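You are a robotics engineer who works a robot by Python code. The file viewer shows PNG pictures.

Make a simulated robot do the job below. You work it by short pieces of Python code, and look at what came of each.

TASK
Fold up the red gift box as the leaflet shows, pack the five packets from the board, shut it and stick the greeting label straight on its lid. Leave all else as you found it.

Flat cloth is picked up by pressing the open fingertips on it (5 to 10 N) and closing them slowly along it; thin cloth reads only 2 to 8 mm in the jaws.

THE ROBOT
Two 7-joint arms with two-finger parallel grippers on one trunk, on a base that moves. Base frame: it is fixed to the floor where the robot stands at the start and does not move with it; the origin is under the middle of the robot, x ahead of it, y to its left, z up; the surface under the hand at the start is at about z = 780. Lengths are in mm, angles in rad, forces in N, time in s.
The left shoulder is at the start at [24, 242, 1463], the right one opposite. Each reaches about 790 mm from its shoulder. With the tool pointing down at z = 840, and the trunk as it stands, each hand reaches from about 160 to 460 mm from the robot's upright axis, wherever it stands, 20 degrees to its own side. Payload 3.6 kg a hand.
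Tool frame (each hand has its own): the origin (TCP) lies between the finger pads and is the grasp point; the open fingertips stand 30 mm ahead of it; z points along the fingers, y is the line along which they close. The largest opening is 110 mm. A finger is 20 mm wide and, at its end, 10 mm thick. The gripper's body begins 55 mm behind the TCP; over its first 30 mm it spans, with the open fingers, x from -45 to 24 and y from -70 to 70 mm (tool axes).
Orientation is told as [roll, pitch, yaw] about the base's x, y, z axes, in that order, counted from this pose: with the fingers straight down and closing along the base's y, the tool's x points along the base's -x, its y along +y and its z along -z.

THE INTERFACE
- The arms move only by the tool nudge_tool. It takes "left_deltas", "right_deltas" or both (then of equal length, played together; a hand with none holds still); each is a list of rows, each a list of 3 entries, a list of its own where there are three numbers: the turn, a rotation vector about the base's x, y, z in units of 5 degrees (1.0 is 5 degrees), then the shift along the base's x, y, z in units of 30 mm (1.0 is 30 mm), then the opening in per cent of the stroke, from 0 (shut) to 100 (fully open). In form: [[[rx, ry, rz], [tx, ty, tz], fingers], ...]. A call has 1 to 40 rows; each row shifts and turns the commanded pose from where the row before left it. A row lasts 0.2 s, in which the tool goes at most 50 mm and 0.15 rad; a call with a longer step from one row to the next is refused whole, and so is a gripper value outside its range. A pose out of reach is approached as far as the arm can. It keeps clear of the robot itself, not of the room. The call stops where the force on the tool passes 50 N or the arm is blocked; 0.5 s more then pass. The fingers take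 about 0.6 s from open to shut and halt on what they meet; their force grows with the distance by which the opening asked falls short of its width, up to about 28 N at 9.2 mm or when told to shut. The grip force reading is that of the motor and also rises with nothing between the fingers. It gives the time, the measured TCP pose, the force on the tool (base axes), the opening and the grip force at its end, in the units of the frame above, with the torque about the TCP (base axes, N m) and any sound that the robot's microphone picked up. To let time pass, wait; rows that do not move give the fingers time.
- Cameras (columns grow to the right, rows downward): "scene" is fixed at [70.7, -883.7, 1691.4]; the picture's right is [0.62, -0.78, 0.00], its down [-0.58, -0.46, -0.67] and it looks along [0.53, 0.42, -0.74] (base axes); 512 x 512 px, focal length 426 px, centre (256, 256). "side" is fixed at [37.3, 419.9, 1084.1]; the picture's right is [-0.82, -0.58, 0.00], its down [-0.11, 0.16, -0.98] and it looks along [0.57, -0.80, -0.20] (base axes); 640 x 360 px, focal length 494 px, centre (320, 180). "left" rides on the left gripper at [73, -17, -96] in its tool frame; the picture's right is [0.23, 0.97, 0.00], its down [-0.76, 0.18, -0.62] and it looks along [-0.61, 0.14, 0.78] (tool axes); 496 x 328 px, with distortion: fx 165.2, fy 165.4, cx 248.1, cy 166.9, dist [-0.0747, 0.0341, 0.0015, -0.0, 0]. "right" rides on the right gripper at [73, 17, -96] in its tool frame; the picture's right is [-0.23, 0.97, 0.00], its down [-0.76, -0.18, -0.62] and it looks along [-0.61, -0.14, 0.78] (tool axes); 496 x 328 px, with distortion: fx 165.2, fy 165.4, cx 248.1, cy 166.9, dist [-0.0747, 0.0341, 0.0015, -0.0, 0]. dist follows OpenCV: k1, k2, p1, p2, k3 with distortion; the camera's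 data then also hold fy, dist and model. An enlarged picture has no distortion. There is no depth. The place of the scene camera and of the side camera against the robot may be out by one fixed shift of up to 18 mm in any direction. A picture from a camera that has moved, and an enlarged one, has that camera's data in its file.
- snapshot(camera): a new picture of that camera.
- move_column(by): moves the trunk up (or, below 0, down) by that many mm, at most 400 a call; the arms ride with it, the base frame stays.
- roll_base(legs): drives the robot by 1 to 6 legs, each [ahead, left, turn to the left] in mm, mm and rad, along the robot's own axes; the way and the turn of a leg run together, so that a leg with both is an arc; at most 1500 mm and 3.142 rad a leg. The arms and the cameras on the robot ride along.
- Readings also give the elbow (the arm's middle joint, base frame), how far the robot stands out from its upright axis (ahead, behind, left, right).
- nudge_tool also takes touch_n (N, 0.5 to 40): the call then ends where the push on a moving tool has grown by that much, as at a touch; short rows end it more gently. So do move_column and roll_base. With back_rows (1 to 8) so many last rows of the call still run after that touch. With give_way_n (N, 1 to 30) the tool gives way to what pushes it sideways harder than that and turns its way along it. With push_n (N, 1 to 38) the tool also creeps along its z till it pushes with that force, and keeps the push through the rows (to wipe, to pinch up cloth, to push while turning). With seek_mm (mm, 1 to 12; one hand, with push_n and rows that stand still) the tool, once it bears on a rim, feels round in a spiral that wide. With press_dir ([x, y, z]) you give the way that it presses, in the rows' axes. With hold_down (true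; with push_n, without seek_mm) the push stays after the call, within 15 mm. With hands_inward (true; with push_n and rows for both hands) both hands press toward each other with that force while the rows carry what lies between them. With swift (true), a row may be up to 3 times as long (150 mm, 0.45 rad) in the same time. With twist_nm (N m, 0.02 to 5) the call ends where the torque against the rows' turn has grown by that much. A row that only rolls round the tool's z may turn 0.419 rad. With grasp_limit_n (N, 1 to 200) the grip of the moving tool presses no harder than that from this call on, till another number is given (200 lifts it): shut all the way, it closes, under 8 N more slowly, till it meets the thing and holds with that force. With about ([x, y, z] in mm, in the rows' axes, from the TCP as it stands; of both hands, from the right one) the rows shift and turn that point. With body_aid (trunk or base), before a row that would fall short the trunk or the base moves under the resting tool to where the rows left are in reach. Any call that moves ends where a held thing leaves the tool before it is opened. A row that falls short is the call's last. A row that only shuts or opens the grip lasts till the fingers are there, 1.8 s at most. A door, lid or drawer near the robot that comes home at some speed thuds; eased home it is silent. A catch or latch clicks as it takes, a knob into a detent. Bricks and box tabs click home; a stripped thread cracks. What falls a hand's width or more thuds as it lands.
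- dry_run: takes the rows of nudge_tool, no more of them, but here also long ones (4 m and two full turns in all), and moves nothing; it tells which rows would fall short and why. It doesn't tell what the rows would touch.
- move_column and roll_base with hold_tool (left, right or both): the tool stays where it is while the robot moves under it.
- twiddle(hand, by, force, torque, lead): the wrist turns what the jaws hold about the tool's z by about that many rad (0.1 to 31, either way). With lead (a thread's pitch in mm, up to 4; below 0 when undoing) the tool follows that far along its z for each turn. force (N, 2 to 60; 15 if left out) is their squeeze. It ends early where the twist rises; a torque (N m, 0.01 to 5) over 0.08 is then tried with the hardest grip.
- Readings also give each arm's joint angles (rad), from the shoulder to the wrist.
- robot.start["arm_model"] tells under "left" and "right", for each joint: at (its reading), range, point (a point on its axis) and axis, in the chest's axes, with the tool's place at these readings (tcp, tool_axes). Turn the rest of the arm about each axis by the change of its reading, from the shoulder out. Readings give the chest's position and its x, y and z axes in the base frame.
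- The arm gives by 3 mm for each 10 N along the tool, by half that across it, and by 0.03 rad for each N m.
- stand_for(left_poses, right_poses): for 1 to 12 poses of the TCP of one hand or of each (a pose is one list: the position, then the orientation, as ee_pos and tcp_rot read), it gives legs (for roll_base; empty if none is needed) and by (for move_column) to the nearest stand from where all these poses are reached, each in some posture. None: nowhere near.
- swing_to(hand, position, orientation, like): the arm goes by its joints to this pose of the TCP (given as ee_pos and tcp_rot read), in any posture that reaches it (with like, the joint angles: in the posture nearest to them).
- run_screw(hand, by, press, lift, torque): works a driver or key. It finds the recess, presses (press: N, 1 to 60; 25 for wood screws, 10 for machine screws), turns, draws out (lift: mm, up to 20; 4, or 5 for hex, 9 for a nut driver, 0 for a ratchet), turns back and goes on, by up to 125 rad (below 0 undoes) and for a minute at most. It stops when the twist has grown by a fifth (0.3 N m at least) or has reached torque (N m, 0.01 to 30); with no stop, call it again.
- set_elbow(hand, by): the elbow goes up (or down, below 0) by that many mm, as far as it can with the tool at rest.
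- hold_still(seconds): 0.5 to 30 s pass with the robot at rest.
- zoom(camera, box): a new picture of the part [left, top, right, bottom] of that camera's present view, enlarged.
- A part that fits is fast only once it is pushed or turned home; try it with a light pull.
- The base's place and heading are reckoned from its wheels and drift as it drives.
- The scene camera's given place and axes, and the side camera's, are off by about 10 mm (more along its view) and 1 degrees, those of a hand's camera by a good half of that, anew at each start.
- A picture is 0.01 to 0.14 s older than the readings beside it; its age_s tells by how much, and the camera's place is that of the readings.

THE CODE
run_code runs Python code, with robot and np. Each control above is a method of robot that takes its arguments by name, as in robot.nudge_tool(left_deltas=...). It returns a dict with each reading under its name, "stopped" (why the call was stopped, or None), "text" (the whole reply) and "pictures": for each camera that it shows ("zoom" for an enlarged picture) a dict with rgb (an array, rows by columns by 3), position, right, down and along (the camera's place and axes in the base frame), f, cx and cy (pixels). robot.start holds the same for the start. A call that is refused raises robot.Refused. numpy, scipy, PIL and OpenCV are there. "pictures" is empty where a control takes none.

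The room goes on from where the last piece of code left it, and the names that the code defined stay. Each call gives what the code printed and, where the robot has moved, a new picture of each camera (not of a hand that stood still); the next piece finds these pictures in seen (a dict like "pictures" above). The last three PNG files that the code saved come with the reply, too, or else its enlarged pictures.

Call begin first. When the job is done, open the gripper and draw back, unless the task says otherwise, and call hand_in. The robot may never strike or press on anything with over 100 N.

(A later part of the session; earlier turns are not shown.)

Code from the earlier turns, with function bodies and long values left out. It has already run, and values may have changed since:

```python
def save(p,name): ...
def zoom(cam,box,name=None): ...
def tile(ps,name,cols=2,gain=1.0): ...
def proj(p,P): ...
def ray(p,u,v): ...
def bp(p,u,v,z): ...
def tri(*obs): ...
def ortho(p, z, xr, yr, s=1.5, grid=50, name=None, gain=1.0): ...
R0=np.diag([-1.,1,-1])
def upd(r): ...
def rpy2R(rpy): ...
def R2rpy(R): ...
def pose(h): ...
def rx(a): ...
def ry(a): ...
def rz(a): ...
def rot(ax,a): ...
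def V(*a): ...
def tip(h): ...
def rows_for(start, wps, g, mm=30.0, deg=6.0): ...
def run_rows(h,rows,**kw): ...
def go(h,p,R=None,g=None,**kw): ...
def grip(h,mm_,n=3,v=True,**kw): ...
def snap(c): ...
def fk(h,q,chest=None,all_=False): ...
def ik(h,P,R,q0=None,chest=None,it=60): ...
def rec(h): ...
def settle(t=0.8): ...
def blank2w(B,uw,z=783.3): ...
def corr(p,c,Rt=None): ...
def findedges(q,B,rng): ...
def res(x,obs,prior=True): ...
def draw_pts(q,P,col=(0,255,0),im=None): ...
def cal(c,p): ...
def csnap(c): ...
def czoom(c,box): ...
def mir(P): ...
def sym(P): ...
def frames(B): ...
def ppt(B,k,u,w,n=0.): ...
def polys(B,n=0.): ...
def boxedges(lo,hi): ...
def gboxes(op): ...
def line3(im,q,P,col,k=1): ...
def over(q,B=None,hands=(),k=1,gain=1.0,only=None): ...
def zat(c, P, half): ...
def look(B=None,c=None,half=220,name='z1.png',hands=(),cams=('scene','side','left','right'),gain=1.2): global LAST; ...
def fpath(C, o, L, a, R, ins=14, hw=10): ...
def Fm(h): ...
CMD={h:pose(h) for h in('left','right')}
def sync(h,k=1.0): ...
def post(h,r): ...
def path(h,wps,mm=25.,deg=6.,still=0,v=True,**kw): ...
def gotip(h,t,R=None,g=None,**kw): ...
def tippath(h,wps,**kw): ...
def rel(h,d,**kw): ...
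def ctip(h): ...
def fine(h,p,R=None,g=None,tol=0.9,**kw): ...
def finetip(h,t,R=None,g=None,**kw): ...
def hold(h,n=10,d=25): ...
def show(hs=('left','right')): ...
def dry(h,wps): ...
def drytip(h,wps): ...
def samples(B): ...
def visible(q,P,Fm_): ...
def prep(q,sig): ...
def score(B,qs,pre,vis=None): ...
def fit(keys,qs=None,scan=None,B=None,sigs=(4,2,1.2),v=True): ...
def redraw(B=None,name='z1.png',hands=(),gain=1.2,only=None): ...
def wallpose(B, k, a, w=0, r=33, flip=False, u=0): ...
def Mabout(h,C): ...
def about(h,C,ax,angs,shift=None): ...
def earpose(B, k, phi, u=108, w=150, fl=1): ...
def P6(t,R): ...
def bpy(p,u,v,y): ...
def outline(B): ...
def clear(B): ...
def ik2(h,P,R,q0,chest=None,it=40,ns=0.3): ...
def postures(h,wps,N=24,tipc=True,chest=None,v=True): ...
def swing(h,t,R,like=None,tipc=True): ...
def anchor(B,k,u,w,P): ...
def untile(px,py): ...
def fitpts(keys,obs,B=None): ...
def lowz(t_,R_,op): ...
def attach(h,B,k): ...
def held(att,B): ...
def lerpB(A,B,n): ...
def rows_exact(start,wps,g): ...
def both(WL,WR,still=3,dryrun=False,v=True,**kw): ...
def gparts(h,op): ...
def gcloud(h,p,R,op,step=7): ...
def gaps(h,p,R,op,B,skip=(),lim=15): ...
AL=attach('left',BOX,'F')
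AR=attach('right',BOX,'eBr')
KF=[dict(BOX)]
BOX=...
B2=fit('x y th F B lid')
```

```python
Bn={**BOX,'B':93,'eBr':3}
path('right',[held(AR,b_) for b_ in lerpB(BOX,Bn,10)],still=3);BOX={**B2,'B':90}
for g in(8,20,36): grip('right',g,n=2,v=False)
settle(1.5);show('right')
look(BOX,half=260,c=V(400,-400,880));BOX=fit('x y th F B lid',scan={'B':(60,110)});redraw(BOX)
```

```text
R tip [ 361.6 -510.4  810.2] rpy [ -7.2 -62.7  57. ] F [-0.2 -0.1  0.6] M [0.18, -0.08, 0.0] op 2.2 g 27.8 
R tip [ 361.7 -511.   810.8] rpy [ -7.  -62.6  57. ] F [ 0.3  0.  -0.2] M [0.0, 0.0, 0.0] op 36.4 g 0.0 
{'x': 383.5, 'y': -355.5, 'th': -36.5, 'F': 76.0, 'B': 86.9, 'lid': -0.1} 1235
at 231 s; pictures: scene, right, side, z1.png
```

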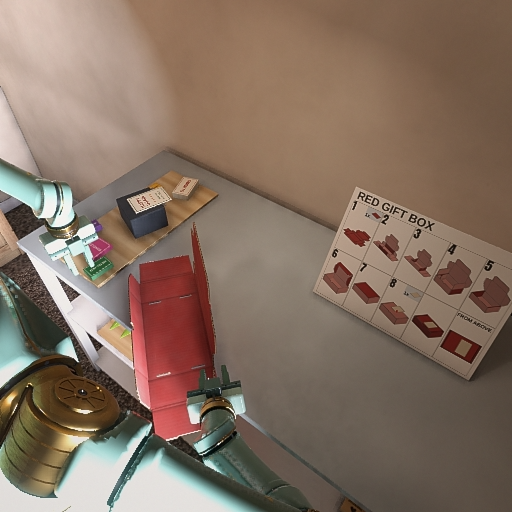

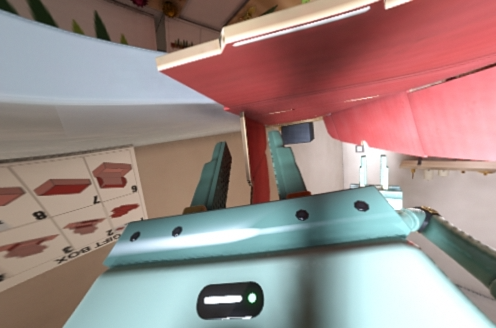

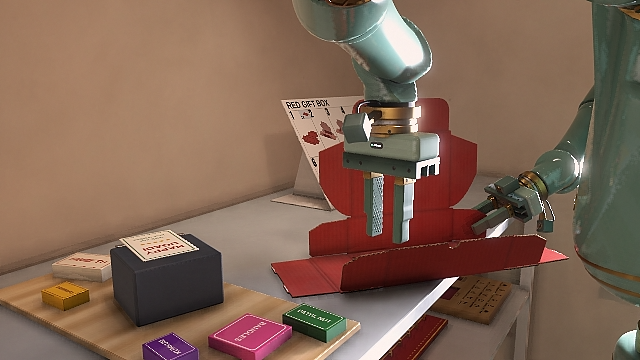

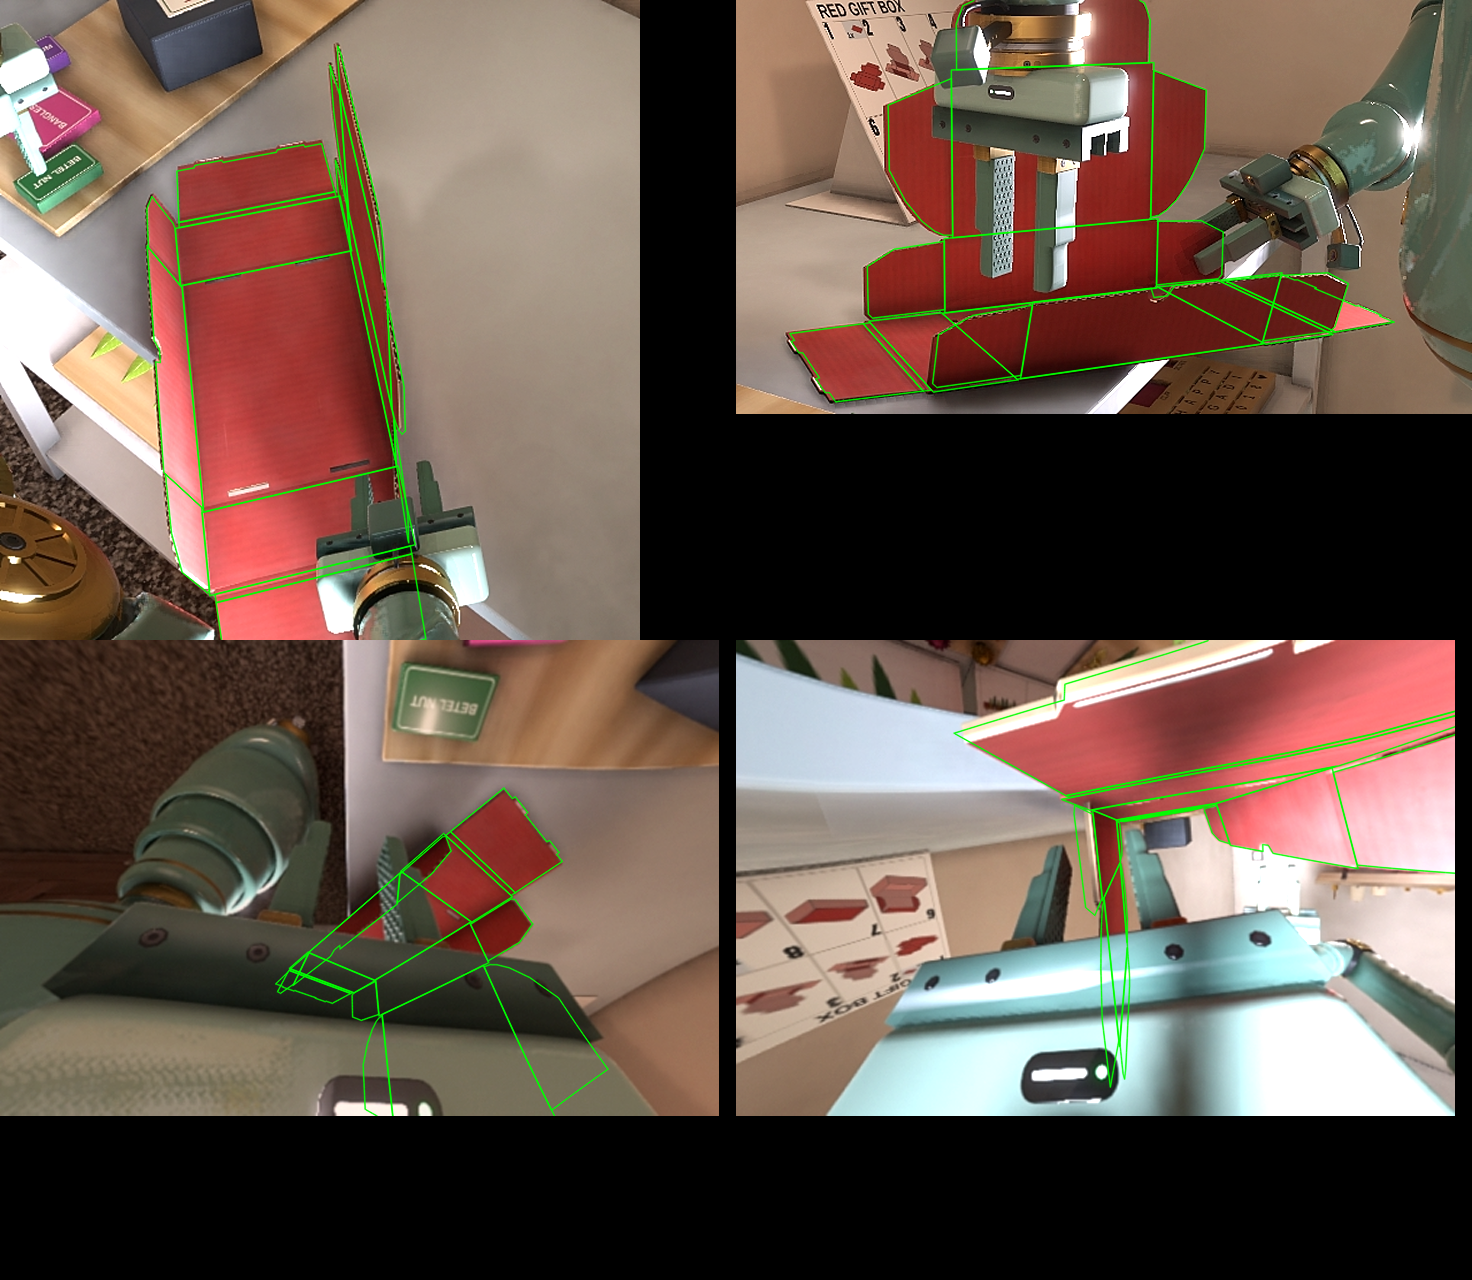

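```python
rel('right',-80*CMD['right'][1][:,2]+[0,0,10],v=False);rel('right',[40,-80,40],still=2)
def fwpose(B,w,lean,r=30,flip=False):
    # grip front wall; lean>0: hand leans toward +w
    t,R=wallpose(B,'F',B['F'],w=w,r=r,flip=flip);n=frames(B)['F'][0][:,2]
    R2=rot(n,lean)@R
    if (-R2[:,2])@frames(B)['base'][0][:,1]*lean<0: R2=rot(n,-lean)@R
    return t,R2
def tgaps(h,t,R,op,B,skip=(),lim=15): return gaps(h,np.array(t)-30*R[:,2],R,op,B,skip,lim)
Bz={**BOX,'x':425,'y':-360,'th':0}
for w_,ln in((75,35),(85,40),(85,45)):
    print(w_,ln,[tgaps('left',*fwpose({**Bz,'F':a},w_,ln),3,{**Bz,'F':a},['F'],25) for a in(90,123)])
    print(drytip('left',[fwpose(BOX,w_,ln),fwpose({**Bz,'F':90},w_,ln),fwpose({**Bz,'F':123},w_,ln)]))
```

```text
R tip [ 354.7 -644.6  898.2] rpy [ -7.1 -62.6  57. ] F [-0.1  0.3  0.4] M [-0.03, -0.01, 0.0] op 36.4 g 0.0 
75 35 [[(0, 'g1', 'eFl'), (0, 'g2', 'eFl'), (7, 'f1', 'eFl'), (7, 'f2', 'eFl'), (20, 'body', 'eFl'), (23, 'f1', 'base')], [(0, 'g1', 'eFl'), (0, 'g2', 'eFl'), (7, 'f1', 'eFl'), (7, 'f2', 'eFl'), (12, 'f1', 'base'), (17, 'f1', 'table')]]
every row is in reach
85 40 [[(0, 'f1', 'eFl'), (0, 'f2', 'eFl'), (0, 'g1', 'eFl'), (0, 'g2', 'eFl'), (15, 'body', 'eFl'), (22, 'f1', 'base')], [(0, 'f1', 'eFl'), (0, 'f2', 'eFl'), (0, 'g1', 'eFl'), (0, 'g2', 'eFl'), (12, 'f1', 'base'), (15, 'body', 'eFl')]]
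every row is in reach
85 45 [[(0, 'f1', 'eFl'), (0, 'f2', 'eFl'), (0, 'g1', 'eFl'), (0, 'g2', 'eFl'), (9, 'body', 'eFl'), (21, 'f1', 'base')], [(0, 'f1', 'eFl'), (0, 'f2', 'eFl'), (0, 'g1', 'eFl'), (0, 'g2', 'eFl'), (9, 'body', 'eFl'), (11, 'f1', 'base')]]
every row is in reach
at 236 s; pictures: scene, right, side
```

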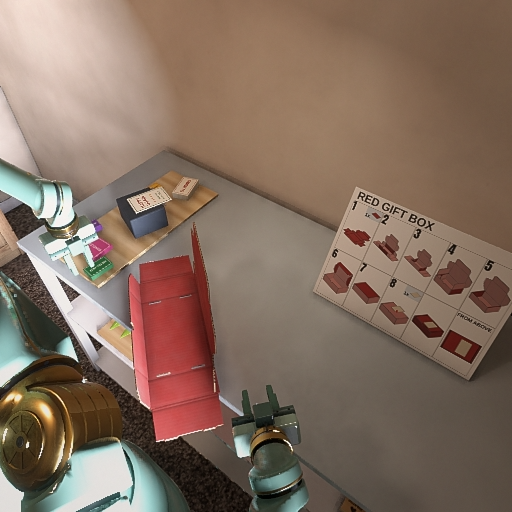

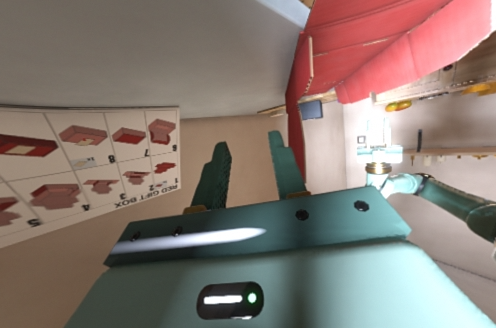

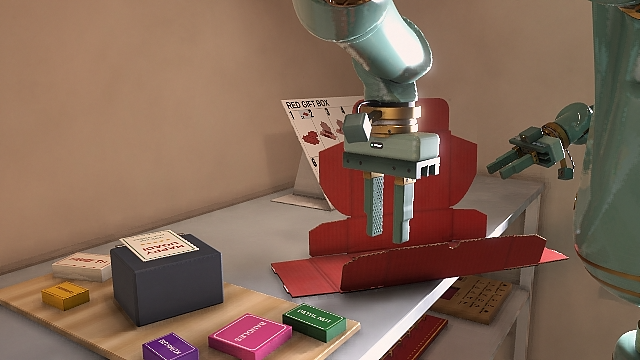

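```python
t_,R_=fwpose(BOX,68,33,r=27)
gotip('left',t_-75*R_[:,2]+[0,0,15],R_,32,v=False);gotip('left',t_-60*R_[:,2],R_,v=False);finetip('left',t_,R_,mm=12)
for g in (20,8): grip('left',g,n=2,v=False)
grip('left',0,n=3)
AL=attach('left',BOX,'F')
Bn={**BOX,'x':425,'y':-362,'th':0,'z':782.5,'F':88}
print([clear(b_) for b_ in lerpB(BOX,Bn,4)])
path('left',[held(AL,b_) for b_ in lerpB(BOX,Bn,16)],still=3);BOX=Bn
look(BOX,half=260,c=V(420,-380,880));BOX['z']=781.7;BOX=fit('x y th F B');redraw(BOX,hands=['left'])
```

```text
L tip [ 357.4 -251.   809.3] rpy [  16.6  -32.1 -135.6] F [0.9 1.  2.5] M [0.05, -0.14, 0.06] op 2.3 g 28.3 
[(277, 18, 260), (259, 15, 297), (235, 18, 326), (201, 24, 345)]
L tip [ 346.9 -293.6  809.8] rpy [  2.6 -32.9 -91.4] F [0.7 0.2 1.6] M [0.14, -0.05, 0.01] op 2.3 g 27.9 
{'x': 423.4, 'y': -359.7, 'th': -0.8, 'F': 89.3, 'B': 82.5} 1104
at 250 s; pictures: scene, left, side, z1.png
```

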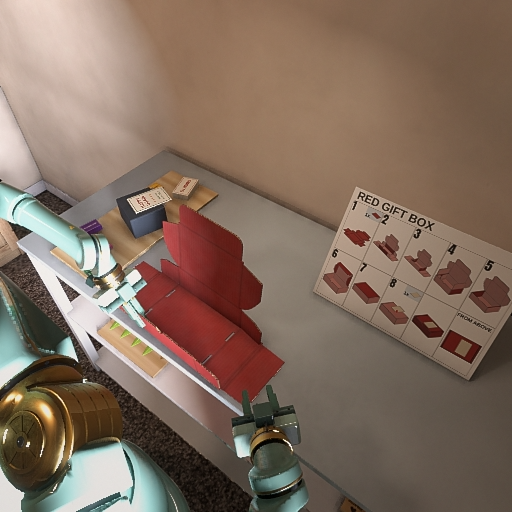

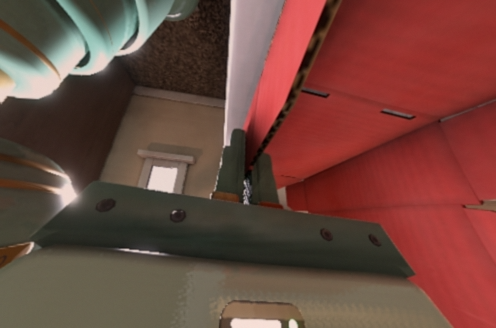

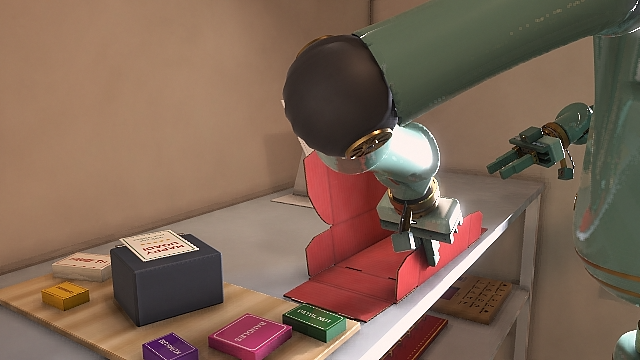

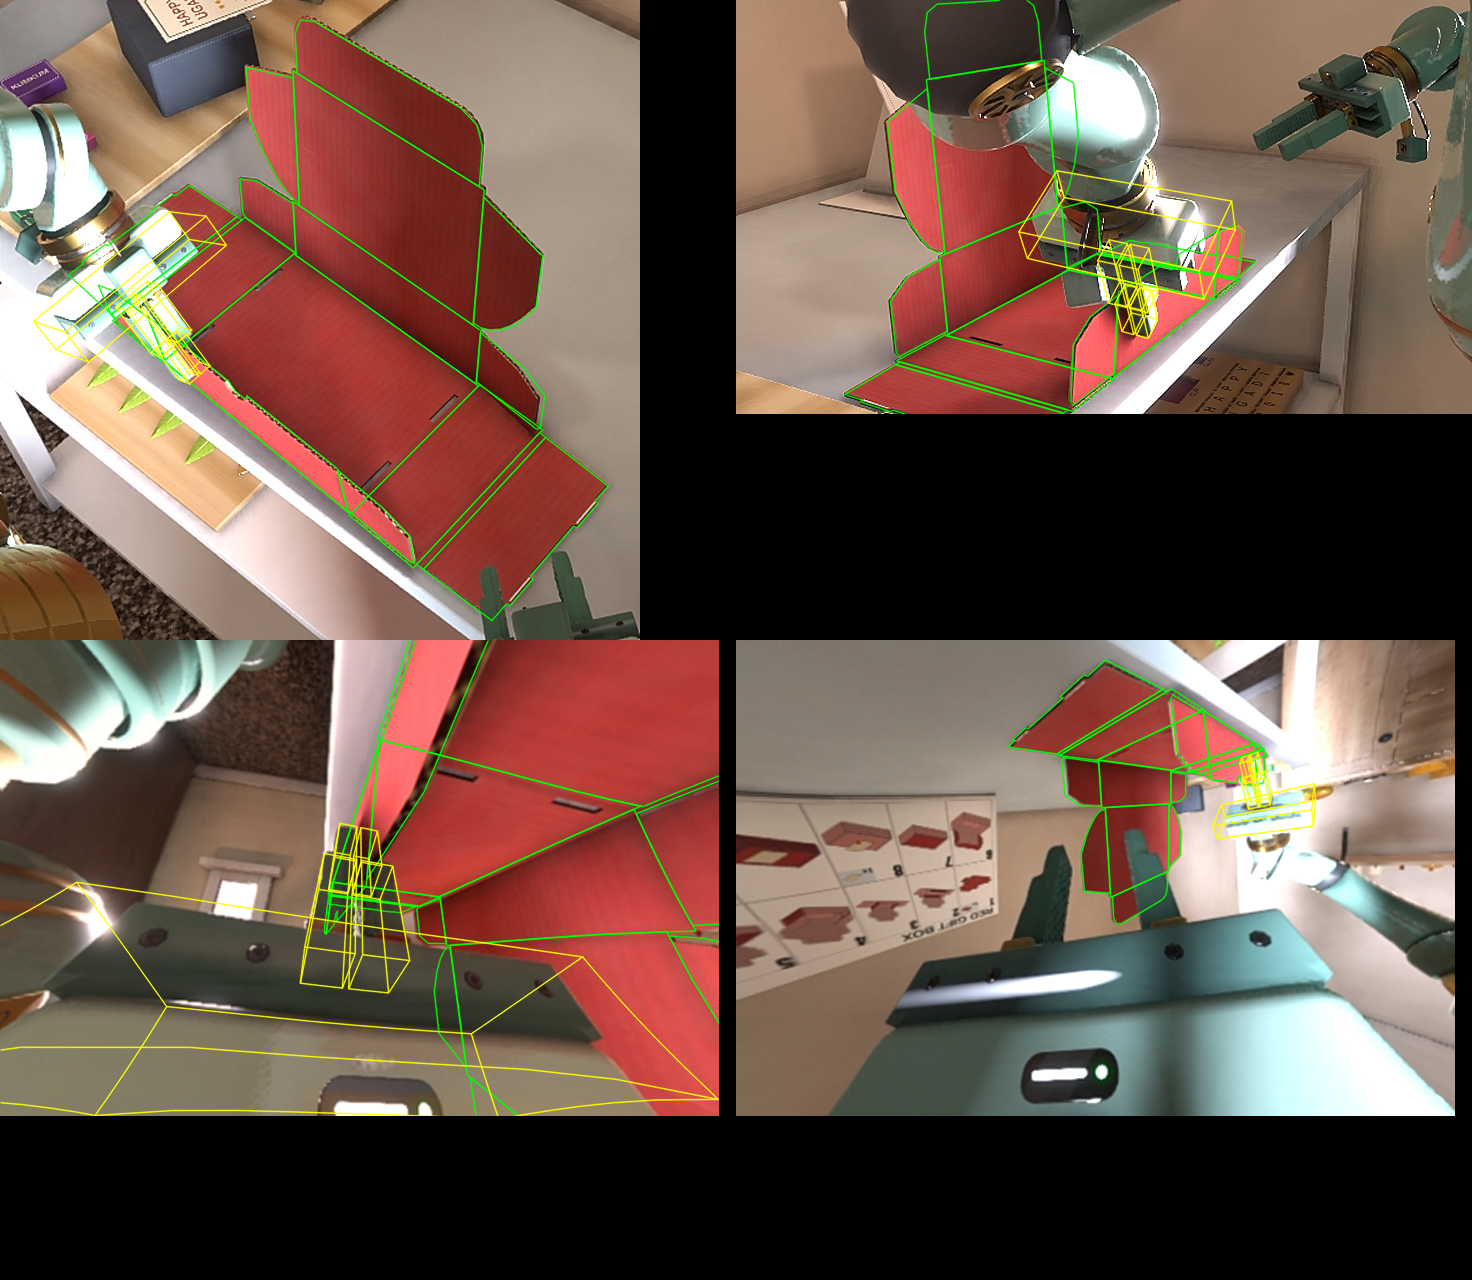

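```python
sync('left');AL=attach('left',BOX,'F')
for a_ in (108,126):
    Bn={**BOX,'F':a_};path('left',[held(AL,b_) for b_ in lerpB(BOX,Bn,7)],still=4);BOX=Bn
    if np.linalg.norm(Fm('left'))>12: break
look(BOX,half=260,c=V(420,-380,880));B2=fit('x y th F B');redraw(B2)
Bn={**BOX,'F':93};path('left',[held(AL,b_) for b_ in lerpB(BOX,Bn,10)],still=3);BOX=Bn
for g in(8,20,30): grip('left',g,n=2,v=False)
settle(2)
look(BOX,half=260,c=V(420,-380,880),name='z2.png');BOX=fit('x y th F B');redraw(BOX,name='z2.png')
```

```text
L tip [ 355.  -293.9  810.2] rpy [-19.5 -31.3 -79.6] F [-1.8  0.9  3.2] M [-0.12, -0.06, -0.01] op 2.3 g 27.8 
L tip [ 363.9 -293.2  805.1] rpy [-39.2 -26.5 -70. ] F [-0.6  2.2  5. ] M [-0.15, -0.07, 0.04] op 2.3 g 28.3 
{'x': 422.2, 'y': -360.3, 'th': -0.9, 'F': 123.1, 'B': 83.8} 1084
L tip [ 348.5 -294.4  810.4] rpy [ -2.  -32.7 -88.8] F [0.5 2.8 4.8] M [-0.12, -0.05, -0.05] op 2.3 g 28.3 
{'x': 424.7, 'y': -360.3, 'th': -1.2, 'F': 89.5, 'B': 83.8} 1106
at 262 s; pictures: scene, left, side, z1.png, z2.png
```

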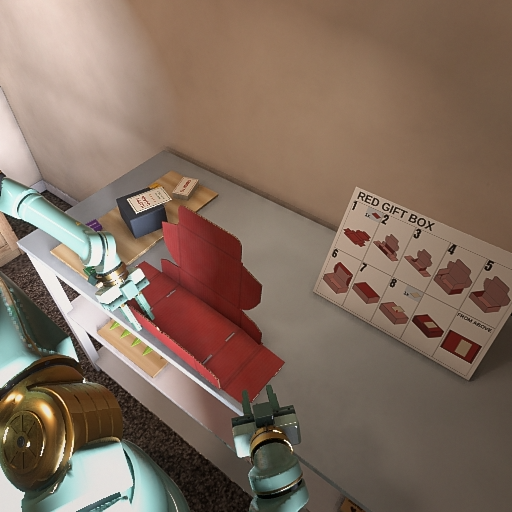

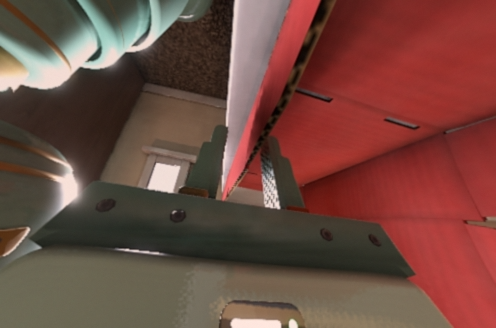

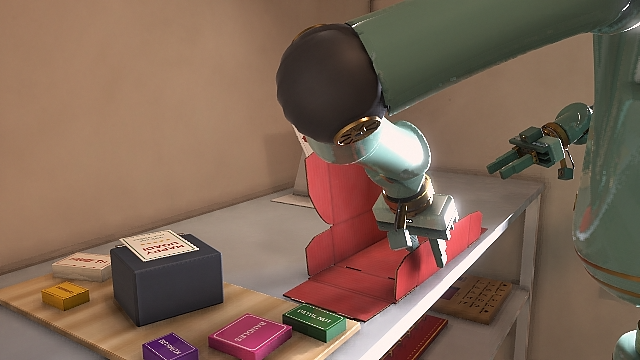

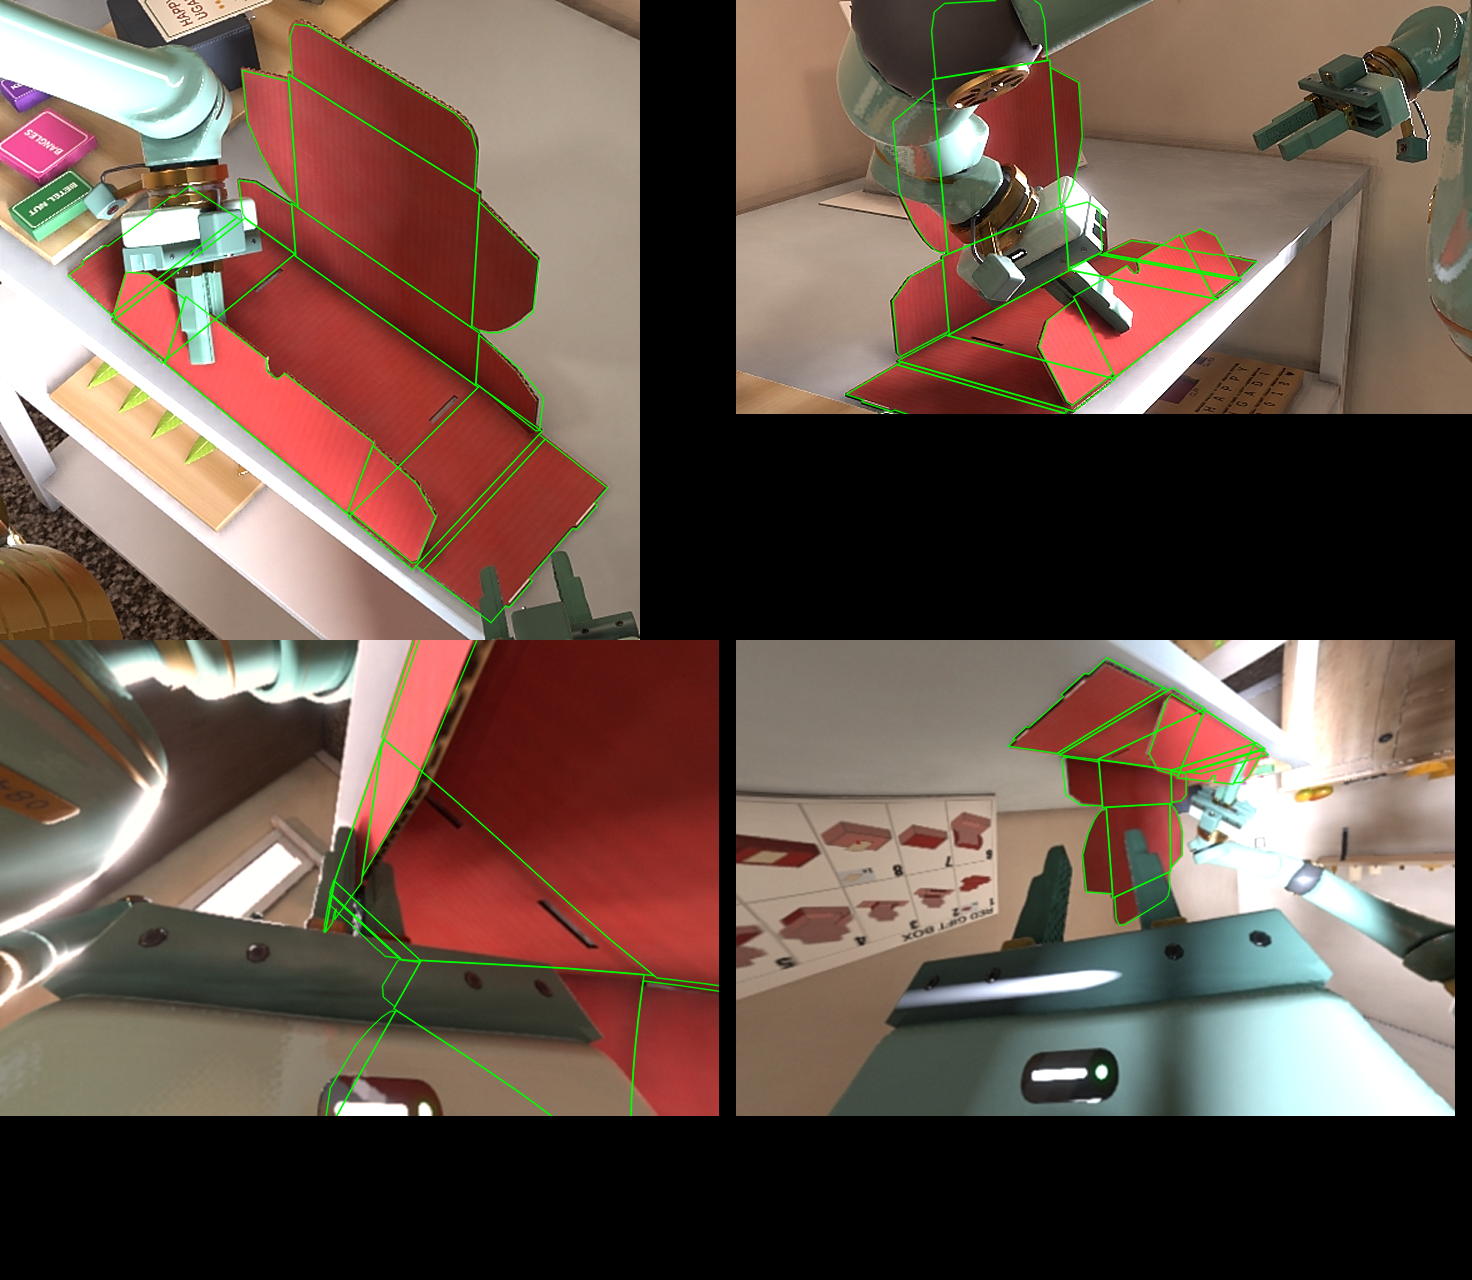

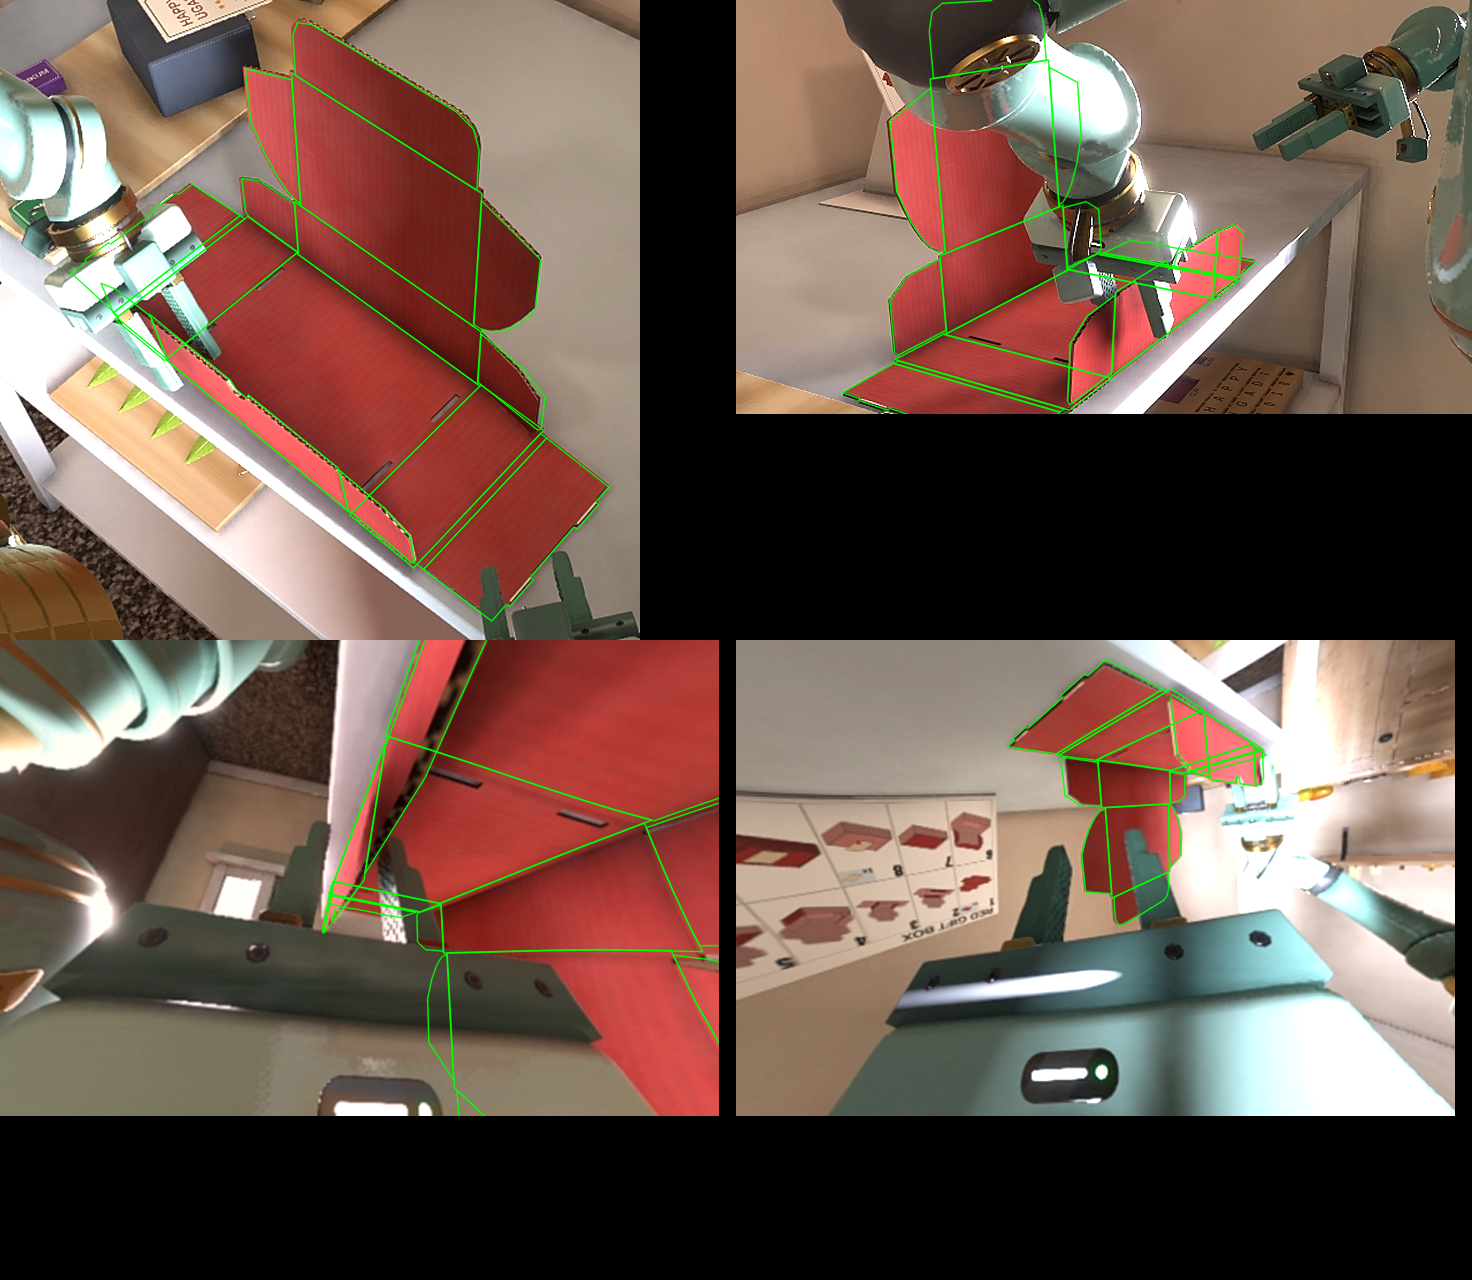

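```python
rel('left',-75*CMD['left'][1][:,2],v=False);rel('left',[-20,70,20],v=False)
for ph,fl in((45,1),(40,-1)):
    W=[earpose({**BOX,'B':a},'eBr',ph,u=108,w=142,fl=fl) for a in(84,110,133)]
    print(ph,fl,[tgaps('right',*w_,3,{**BOX,'B':a},['eBr'],15) for w_,a in zip(W,(84,110,133))])
    print(drytip('right',[(W[0][0]-60*W[0][1][:,2],W[0][1])]+W))
```

```text
45 1 [[(13, 'conn', 'fr')], [(13, 'conn', 'fr')], [(0, 'cam', 'table'), (6, 'body', 'Ir'), (6, 'f1', 'Sr'), (10, 'body', 'table'), (10, 'f1', 'table'), (13, 'conn', 'fr')]]
every row is in reach
40 -1 [[(0, 'cam', 'fr')], [(0, 'cam', 'fr')], [(0, 'cam', 'fr'), (1, 'body', 'Ir'), (4, 'body', 'table'), (6, 'f2', 'Sr'), (9, 'f2', 'table'), (15, 'f1', 'Sr')]]
right hand would fall short: row 1, 2, 3, 4 (row 1: joint 5, 7 at its end (1 is at the shoulder); short by 99.0 mm and 1.518 rad; another posture of the arm reaches the last pose; with body_aid the robot looks for a place from which the rows are in reach)
at 265 s; pictures: scene, left, side
```

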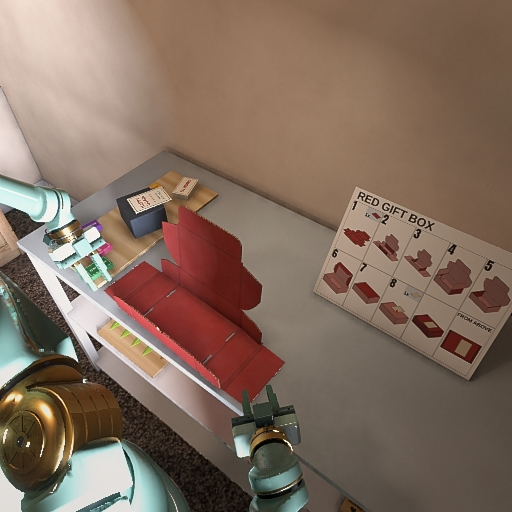

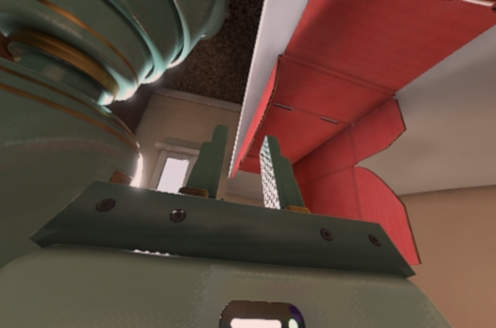

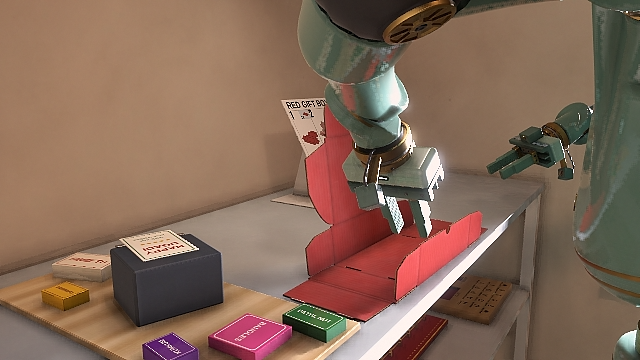

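```python
rel('left',[-10,50,10],v=False)
best=None
for ph,u_,w_ in((50,112,150),(53,112,152),(56,110,155),(55,114,158)):
    g_=[tgaps('right',*earpose({**BOX,'B':a},'eBr',ph,u=u_,w=w_),3,{**BOX,'B':a},['eBr'],15) for a in(133,)];print(ph,u_,w_,g_)
t_,R_=earpose(BOX,'eBr',53,u=112,w=153)
print(tgaps('right',t_-55*R_[:,2],R_,30,BOX))
gotip('right',t_-55*R_[:,2]+[-30,-50,0],R_,28,v=False);gotip('right',t_-50*R_[:,2],R_,v=False);finetip('right',t_,R_,mm=12)
for g in (20,8): grip('right',g,n=2,v=False)
grip('right',0,n=3)
AR=attach('right',BOX,'eBr');Bn={**BOX,'B':100,'z':782.2}
path('right',[held(AR,b_) for b_ in lerpB(BOX,Bn,6)],still=3);BOX=Bn
look(BOX,half=260,c=V(420,-420,880),hands=['right'])
```

```text
50 112 150 [[(10, 'cam', 'table'), (10, 'f1', 'Sr'), (12, 'conn', 'fr'), (13, 'f1', 'table'), (14, 'body', 'Ir')]]
53 112 152 [[(8, 'conn', 'fr'), (10, 'f1', 'Sr'), (13, 'f1', 'table')]]
56 110 155 [[(6, 'conn', 'fr'), (8, 'f1', 'Sr'), (12, 'f1', 'table'), (15, 'body', 'eFr')]]
55 114 158 [[(11, 'conn', 'fr'), (11, 'f1', 'Sr'), (15, 'f1', 'table')]]
[]
R tip [ 501.  -515.7  815.9] rpy [  7.7 -36.4  80.9] F [-0.7 -1.4  1.2] M [-0.06, 0.0, -0.06] op 2.2 g 27.7 
R tip [ 491.1 -514.4  815.2] rpy [-13.  -37.   93.3] F [-0.5  0.6 -0.2] M [0.0, 0.04, -0.03] op 2.2 g 27.8
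at 276 s; pictures: scene, right, left, side, z1.png
```

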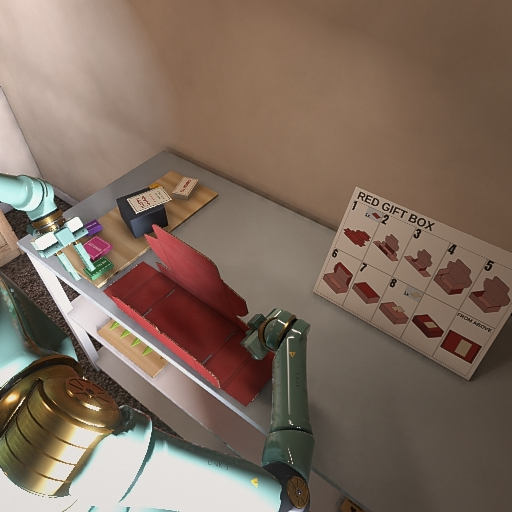

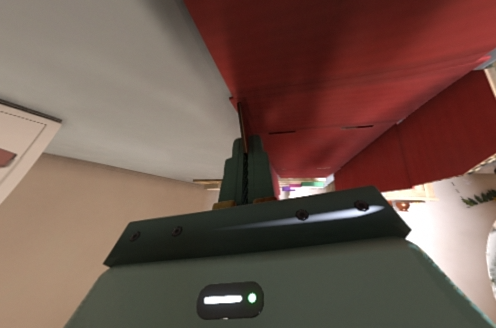

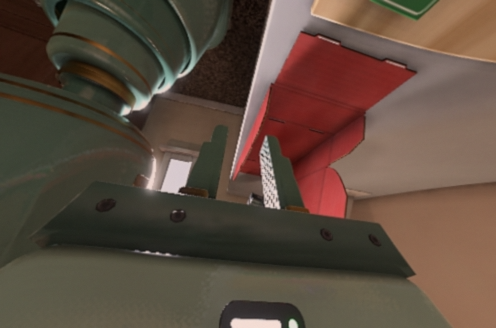

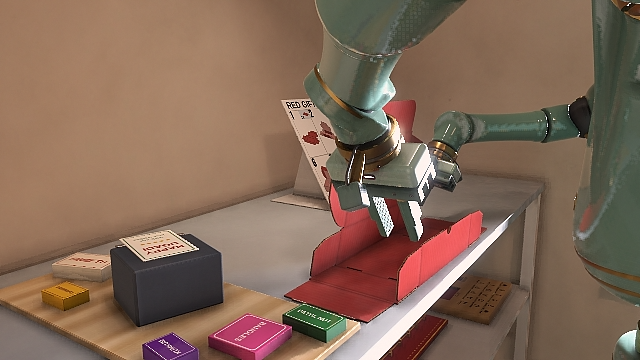

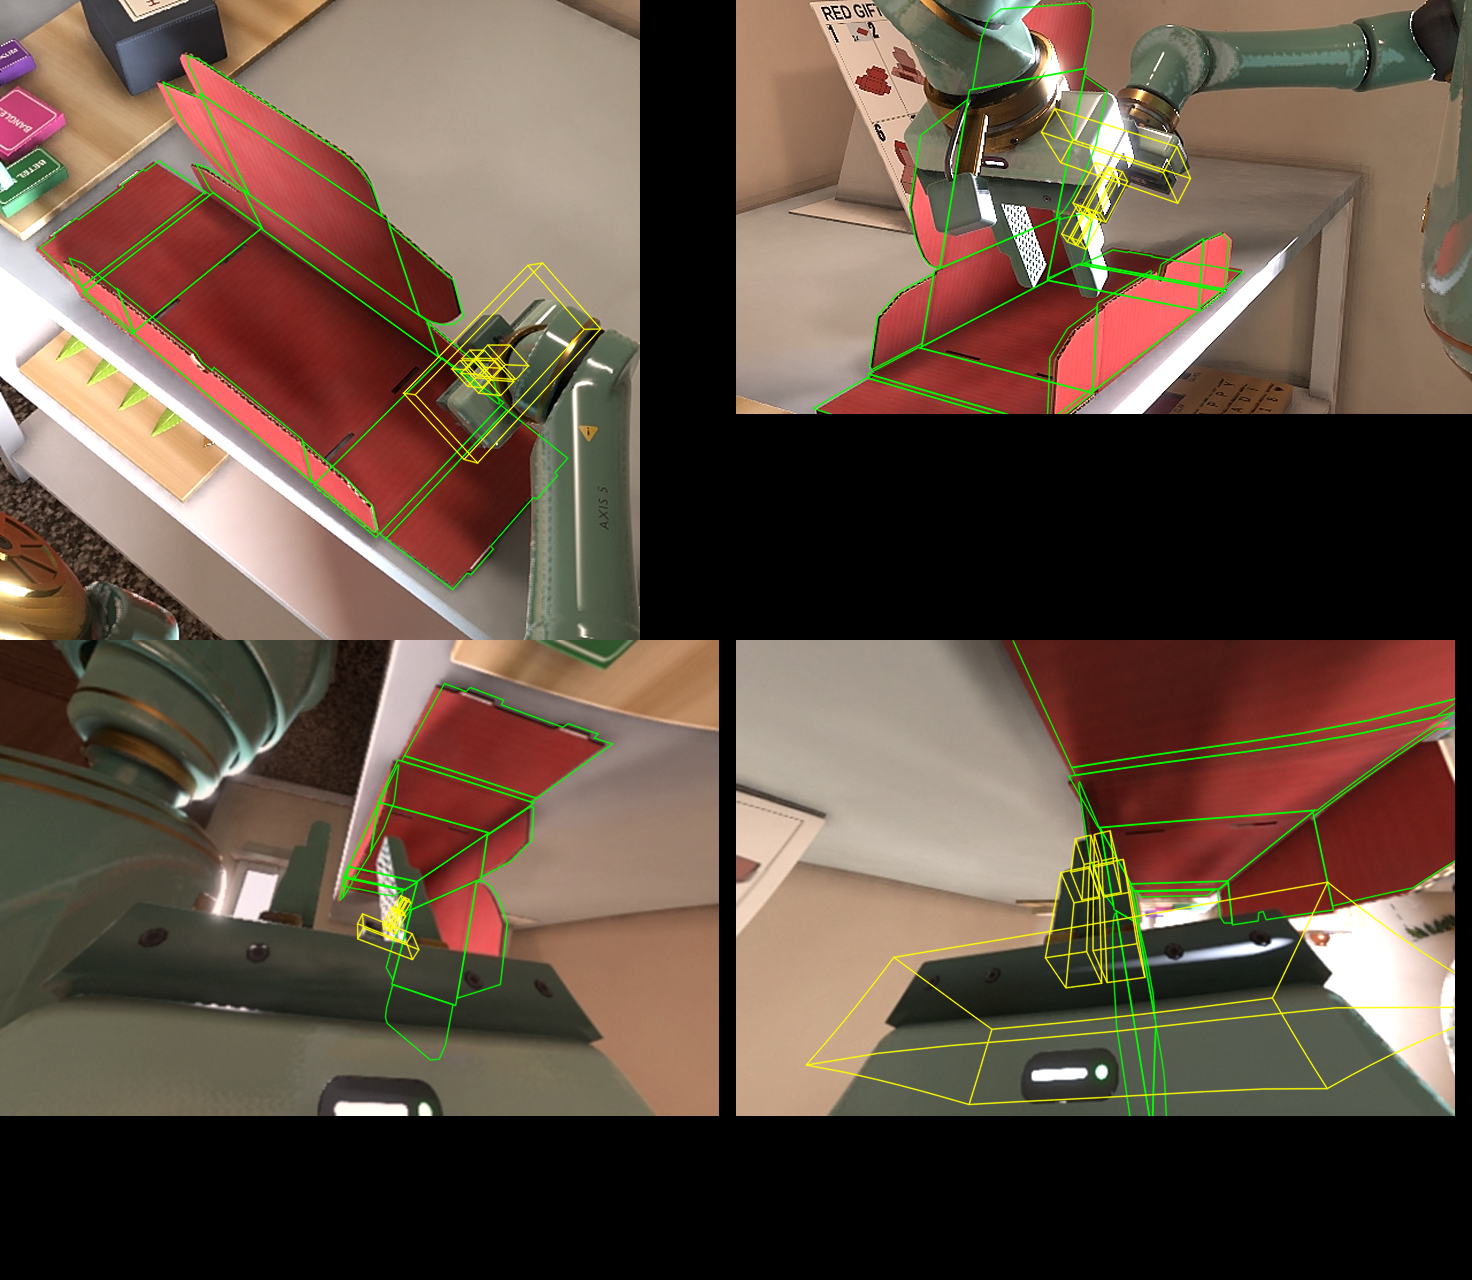

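```python
for a_ in (118,132):
    Bn={**BOX,'B':a_};path('right',[held(AR,b_) for b_ in lerpB(BOX,Bn,7)],still=4);BOX=Bn
    if np.linalg.norm(Fm('right'))>12: break
BOX['z']=781.7;look(BOX,half=260,c=V(420,-400,880));B2=fit('x y th F B');redraw(B2)
Bn={**BOX,'B':92,'z':782.2};path('right',[held(AR,b_) for b_ in lerpB(BOX,Bn,14)],still=3);BOX={**Bn,'z':781.7}
for g in(8,20,30): grip('right',g,n=2,v=False)
settle(3)
look(BOX,half=260,c=V(420,-380,880),name='z2.png');BOX=fit('x y th F B lid');redraw(BOX,name='z2.png')
```

```text
R tip [ 480.  -514.8  810.1] rpy [-34.1 -33.5 106.2] F [-0.4  0.3  0.6] M [-0.15, 0.1, -0.05] op 2.2 g 28.0 
R tip [ 474.3 -513.6  807.7] rpy [-49.6 -28.2 113.8] F [1.6 0.5 3.2] M [-0.09, 0.04, -0.03] op 2.2 g 28.3 
{'x': 424.4, 'y': -361.3, 'th': -1.3, 'F': 88.0, 'B': 131.2} 1236
R tip [ 495.8 -516.9  816. ] rpy [ -2.4 -36.9  87.2] F [ 0.2 -0.8  0.4] M [-0.07, -0.01, -0.04] op 2.2 g 28.0 
{'x': 422.8, 'y': -362.1, 'th': -0.3, 'F': 87.8, 'B': 91.2, 'lid': 1.2} 1193
at 290 s; pictures: scene, right, side, z1.png, z2.png
```

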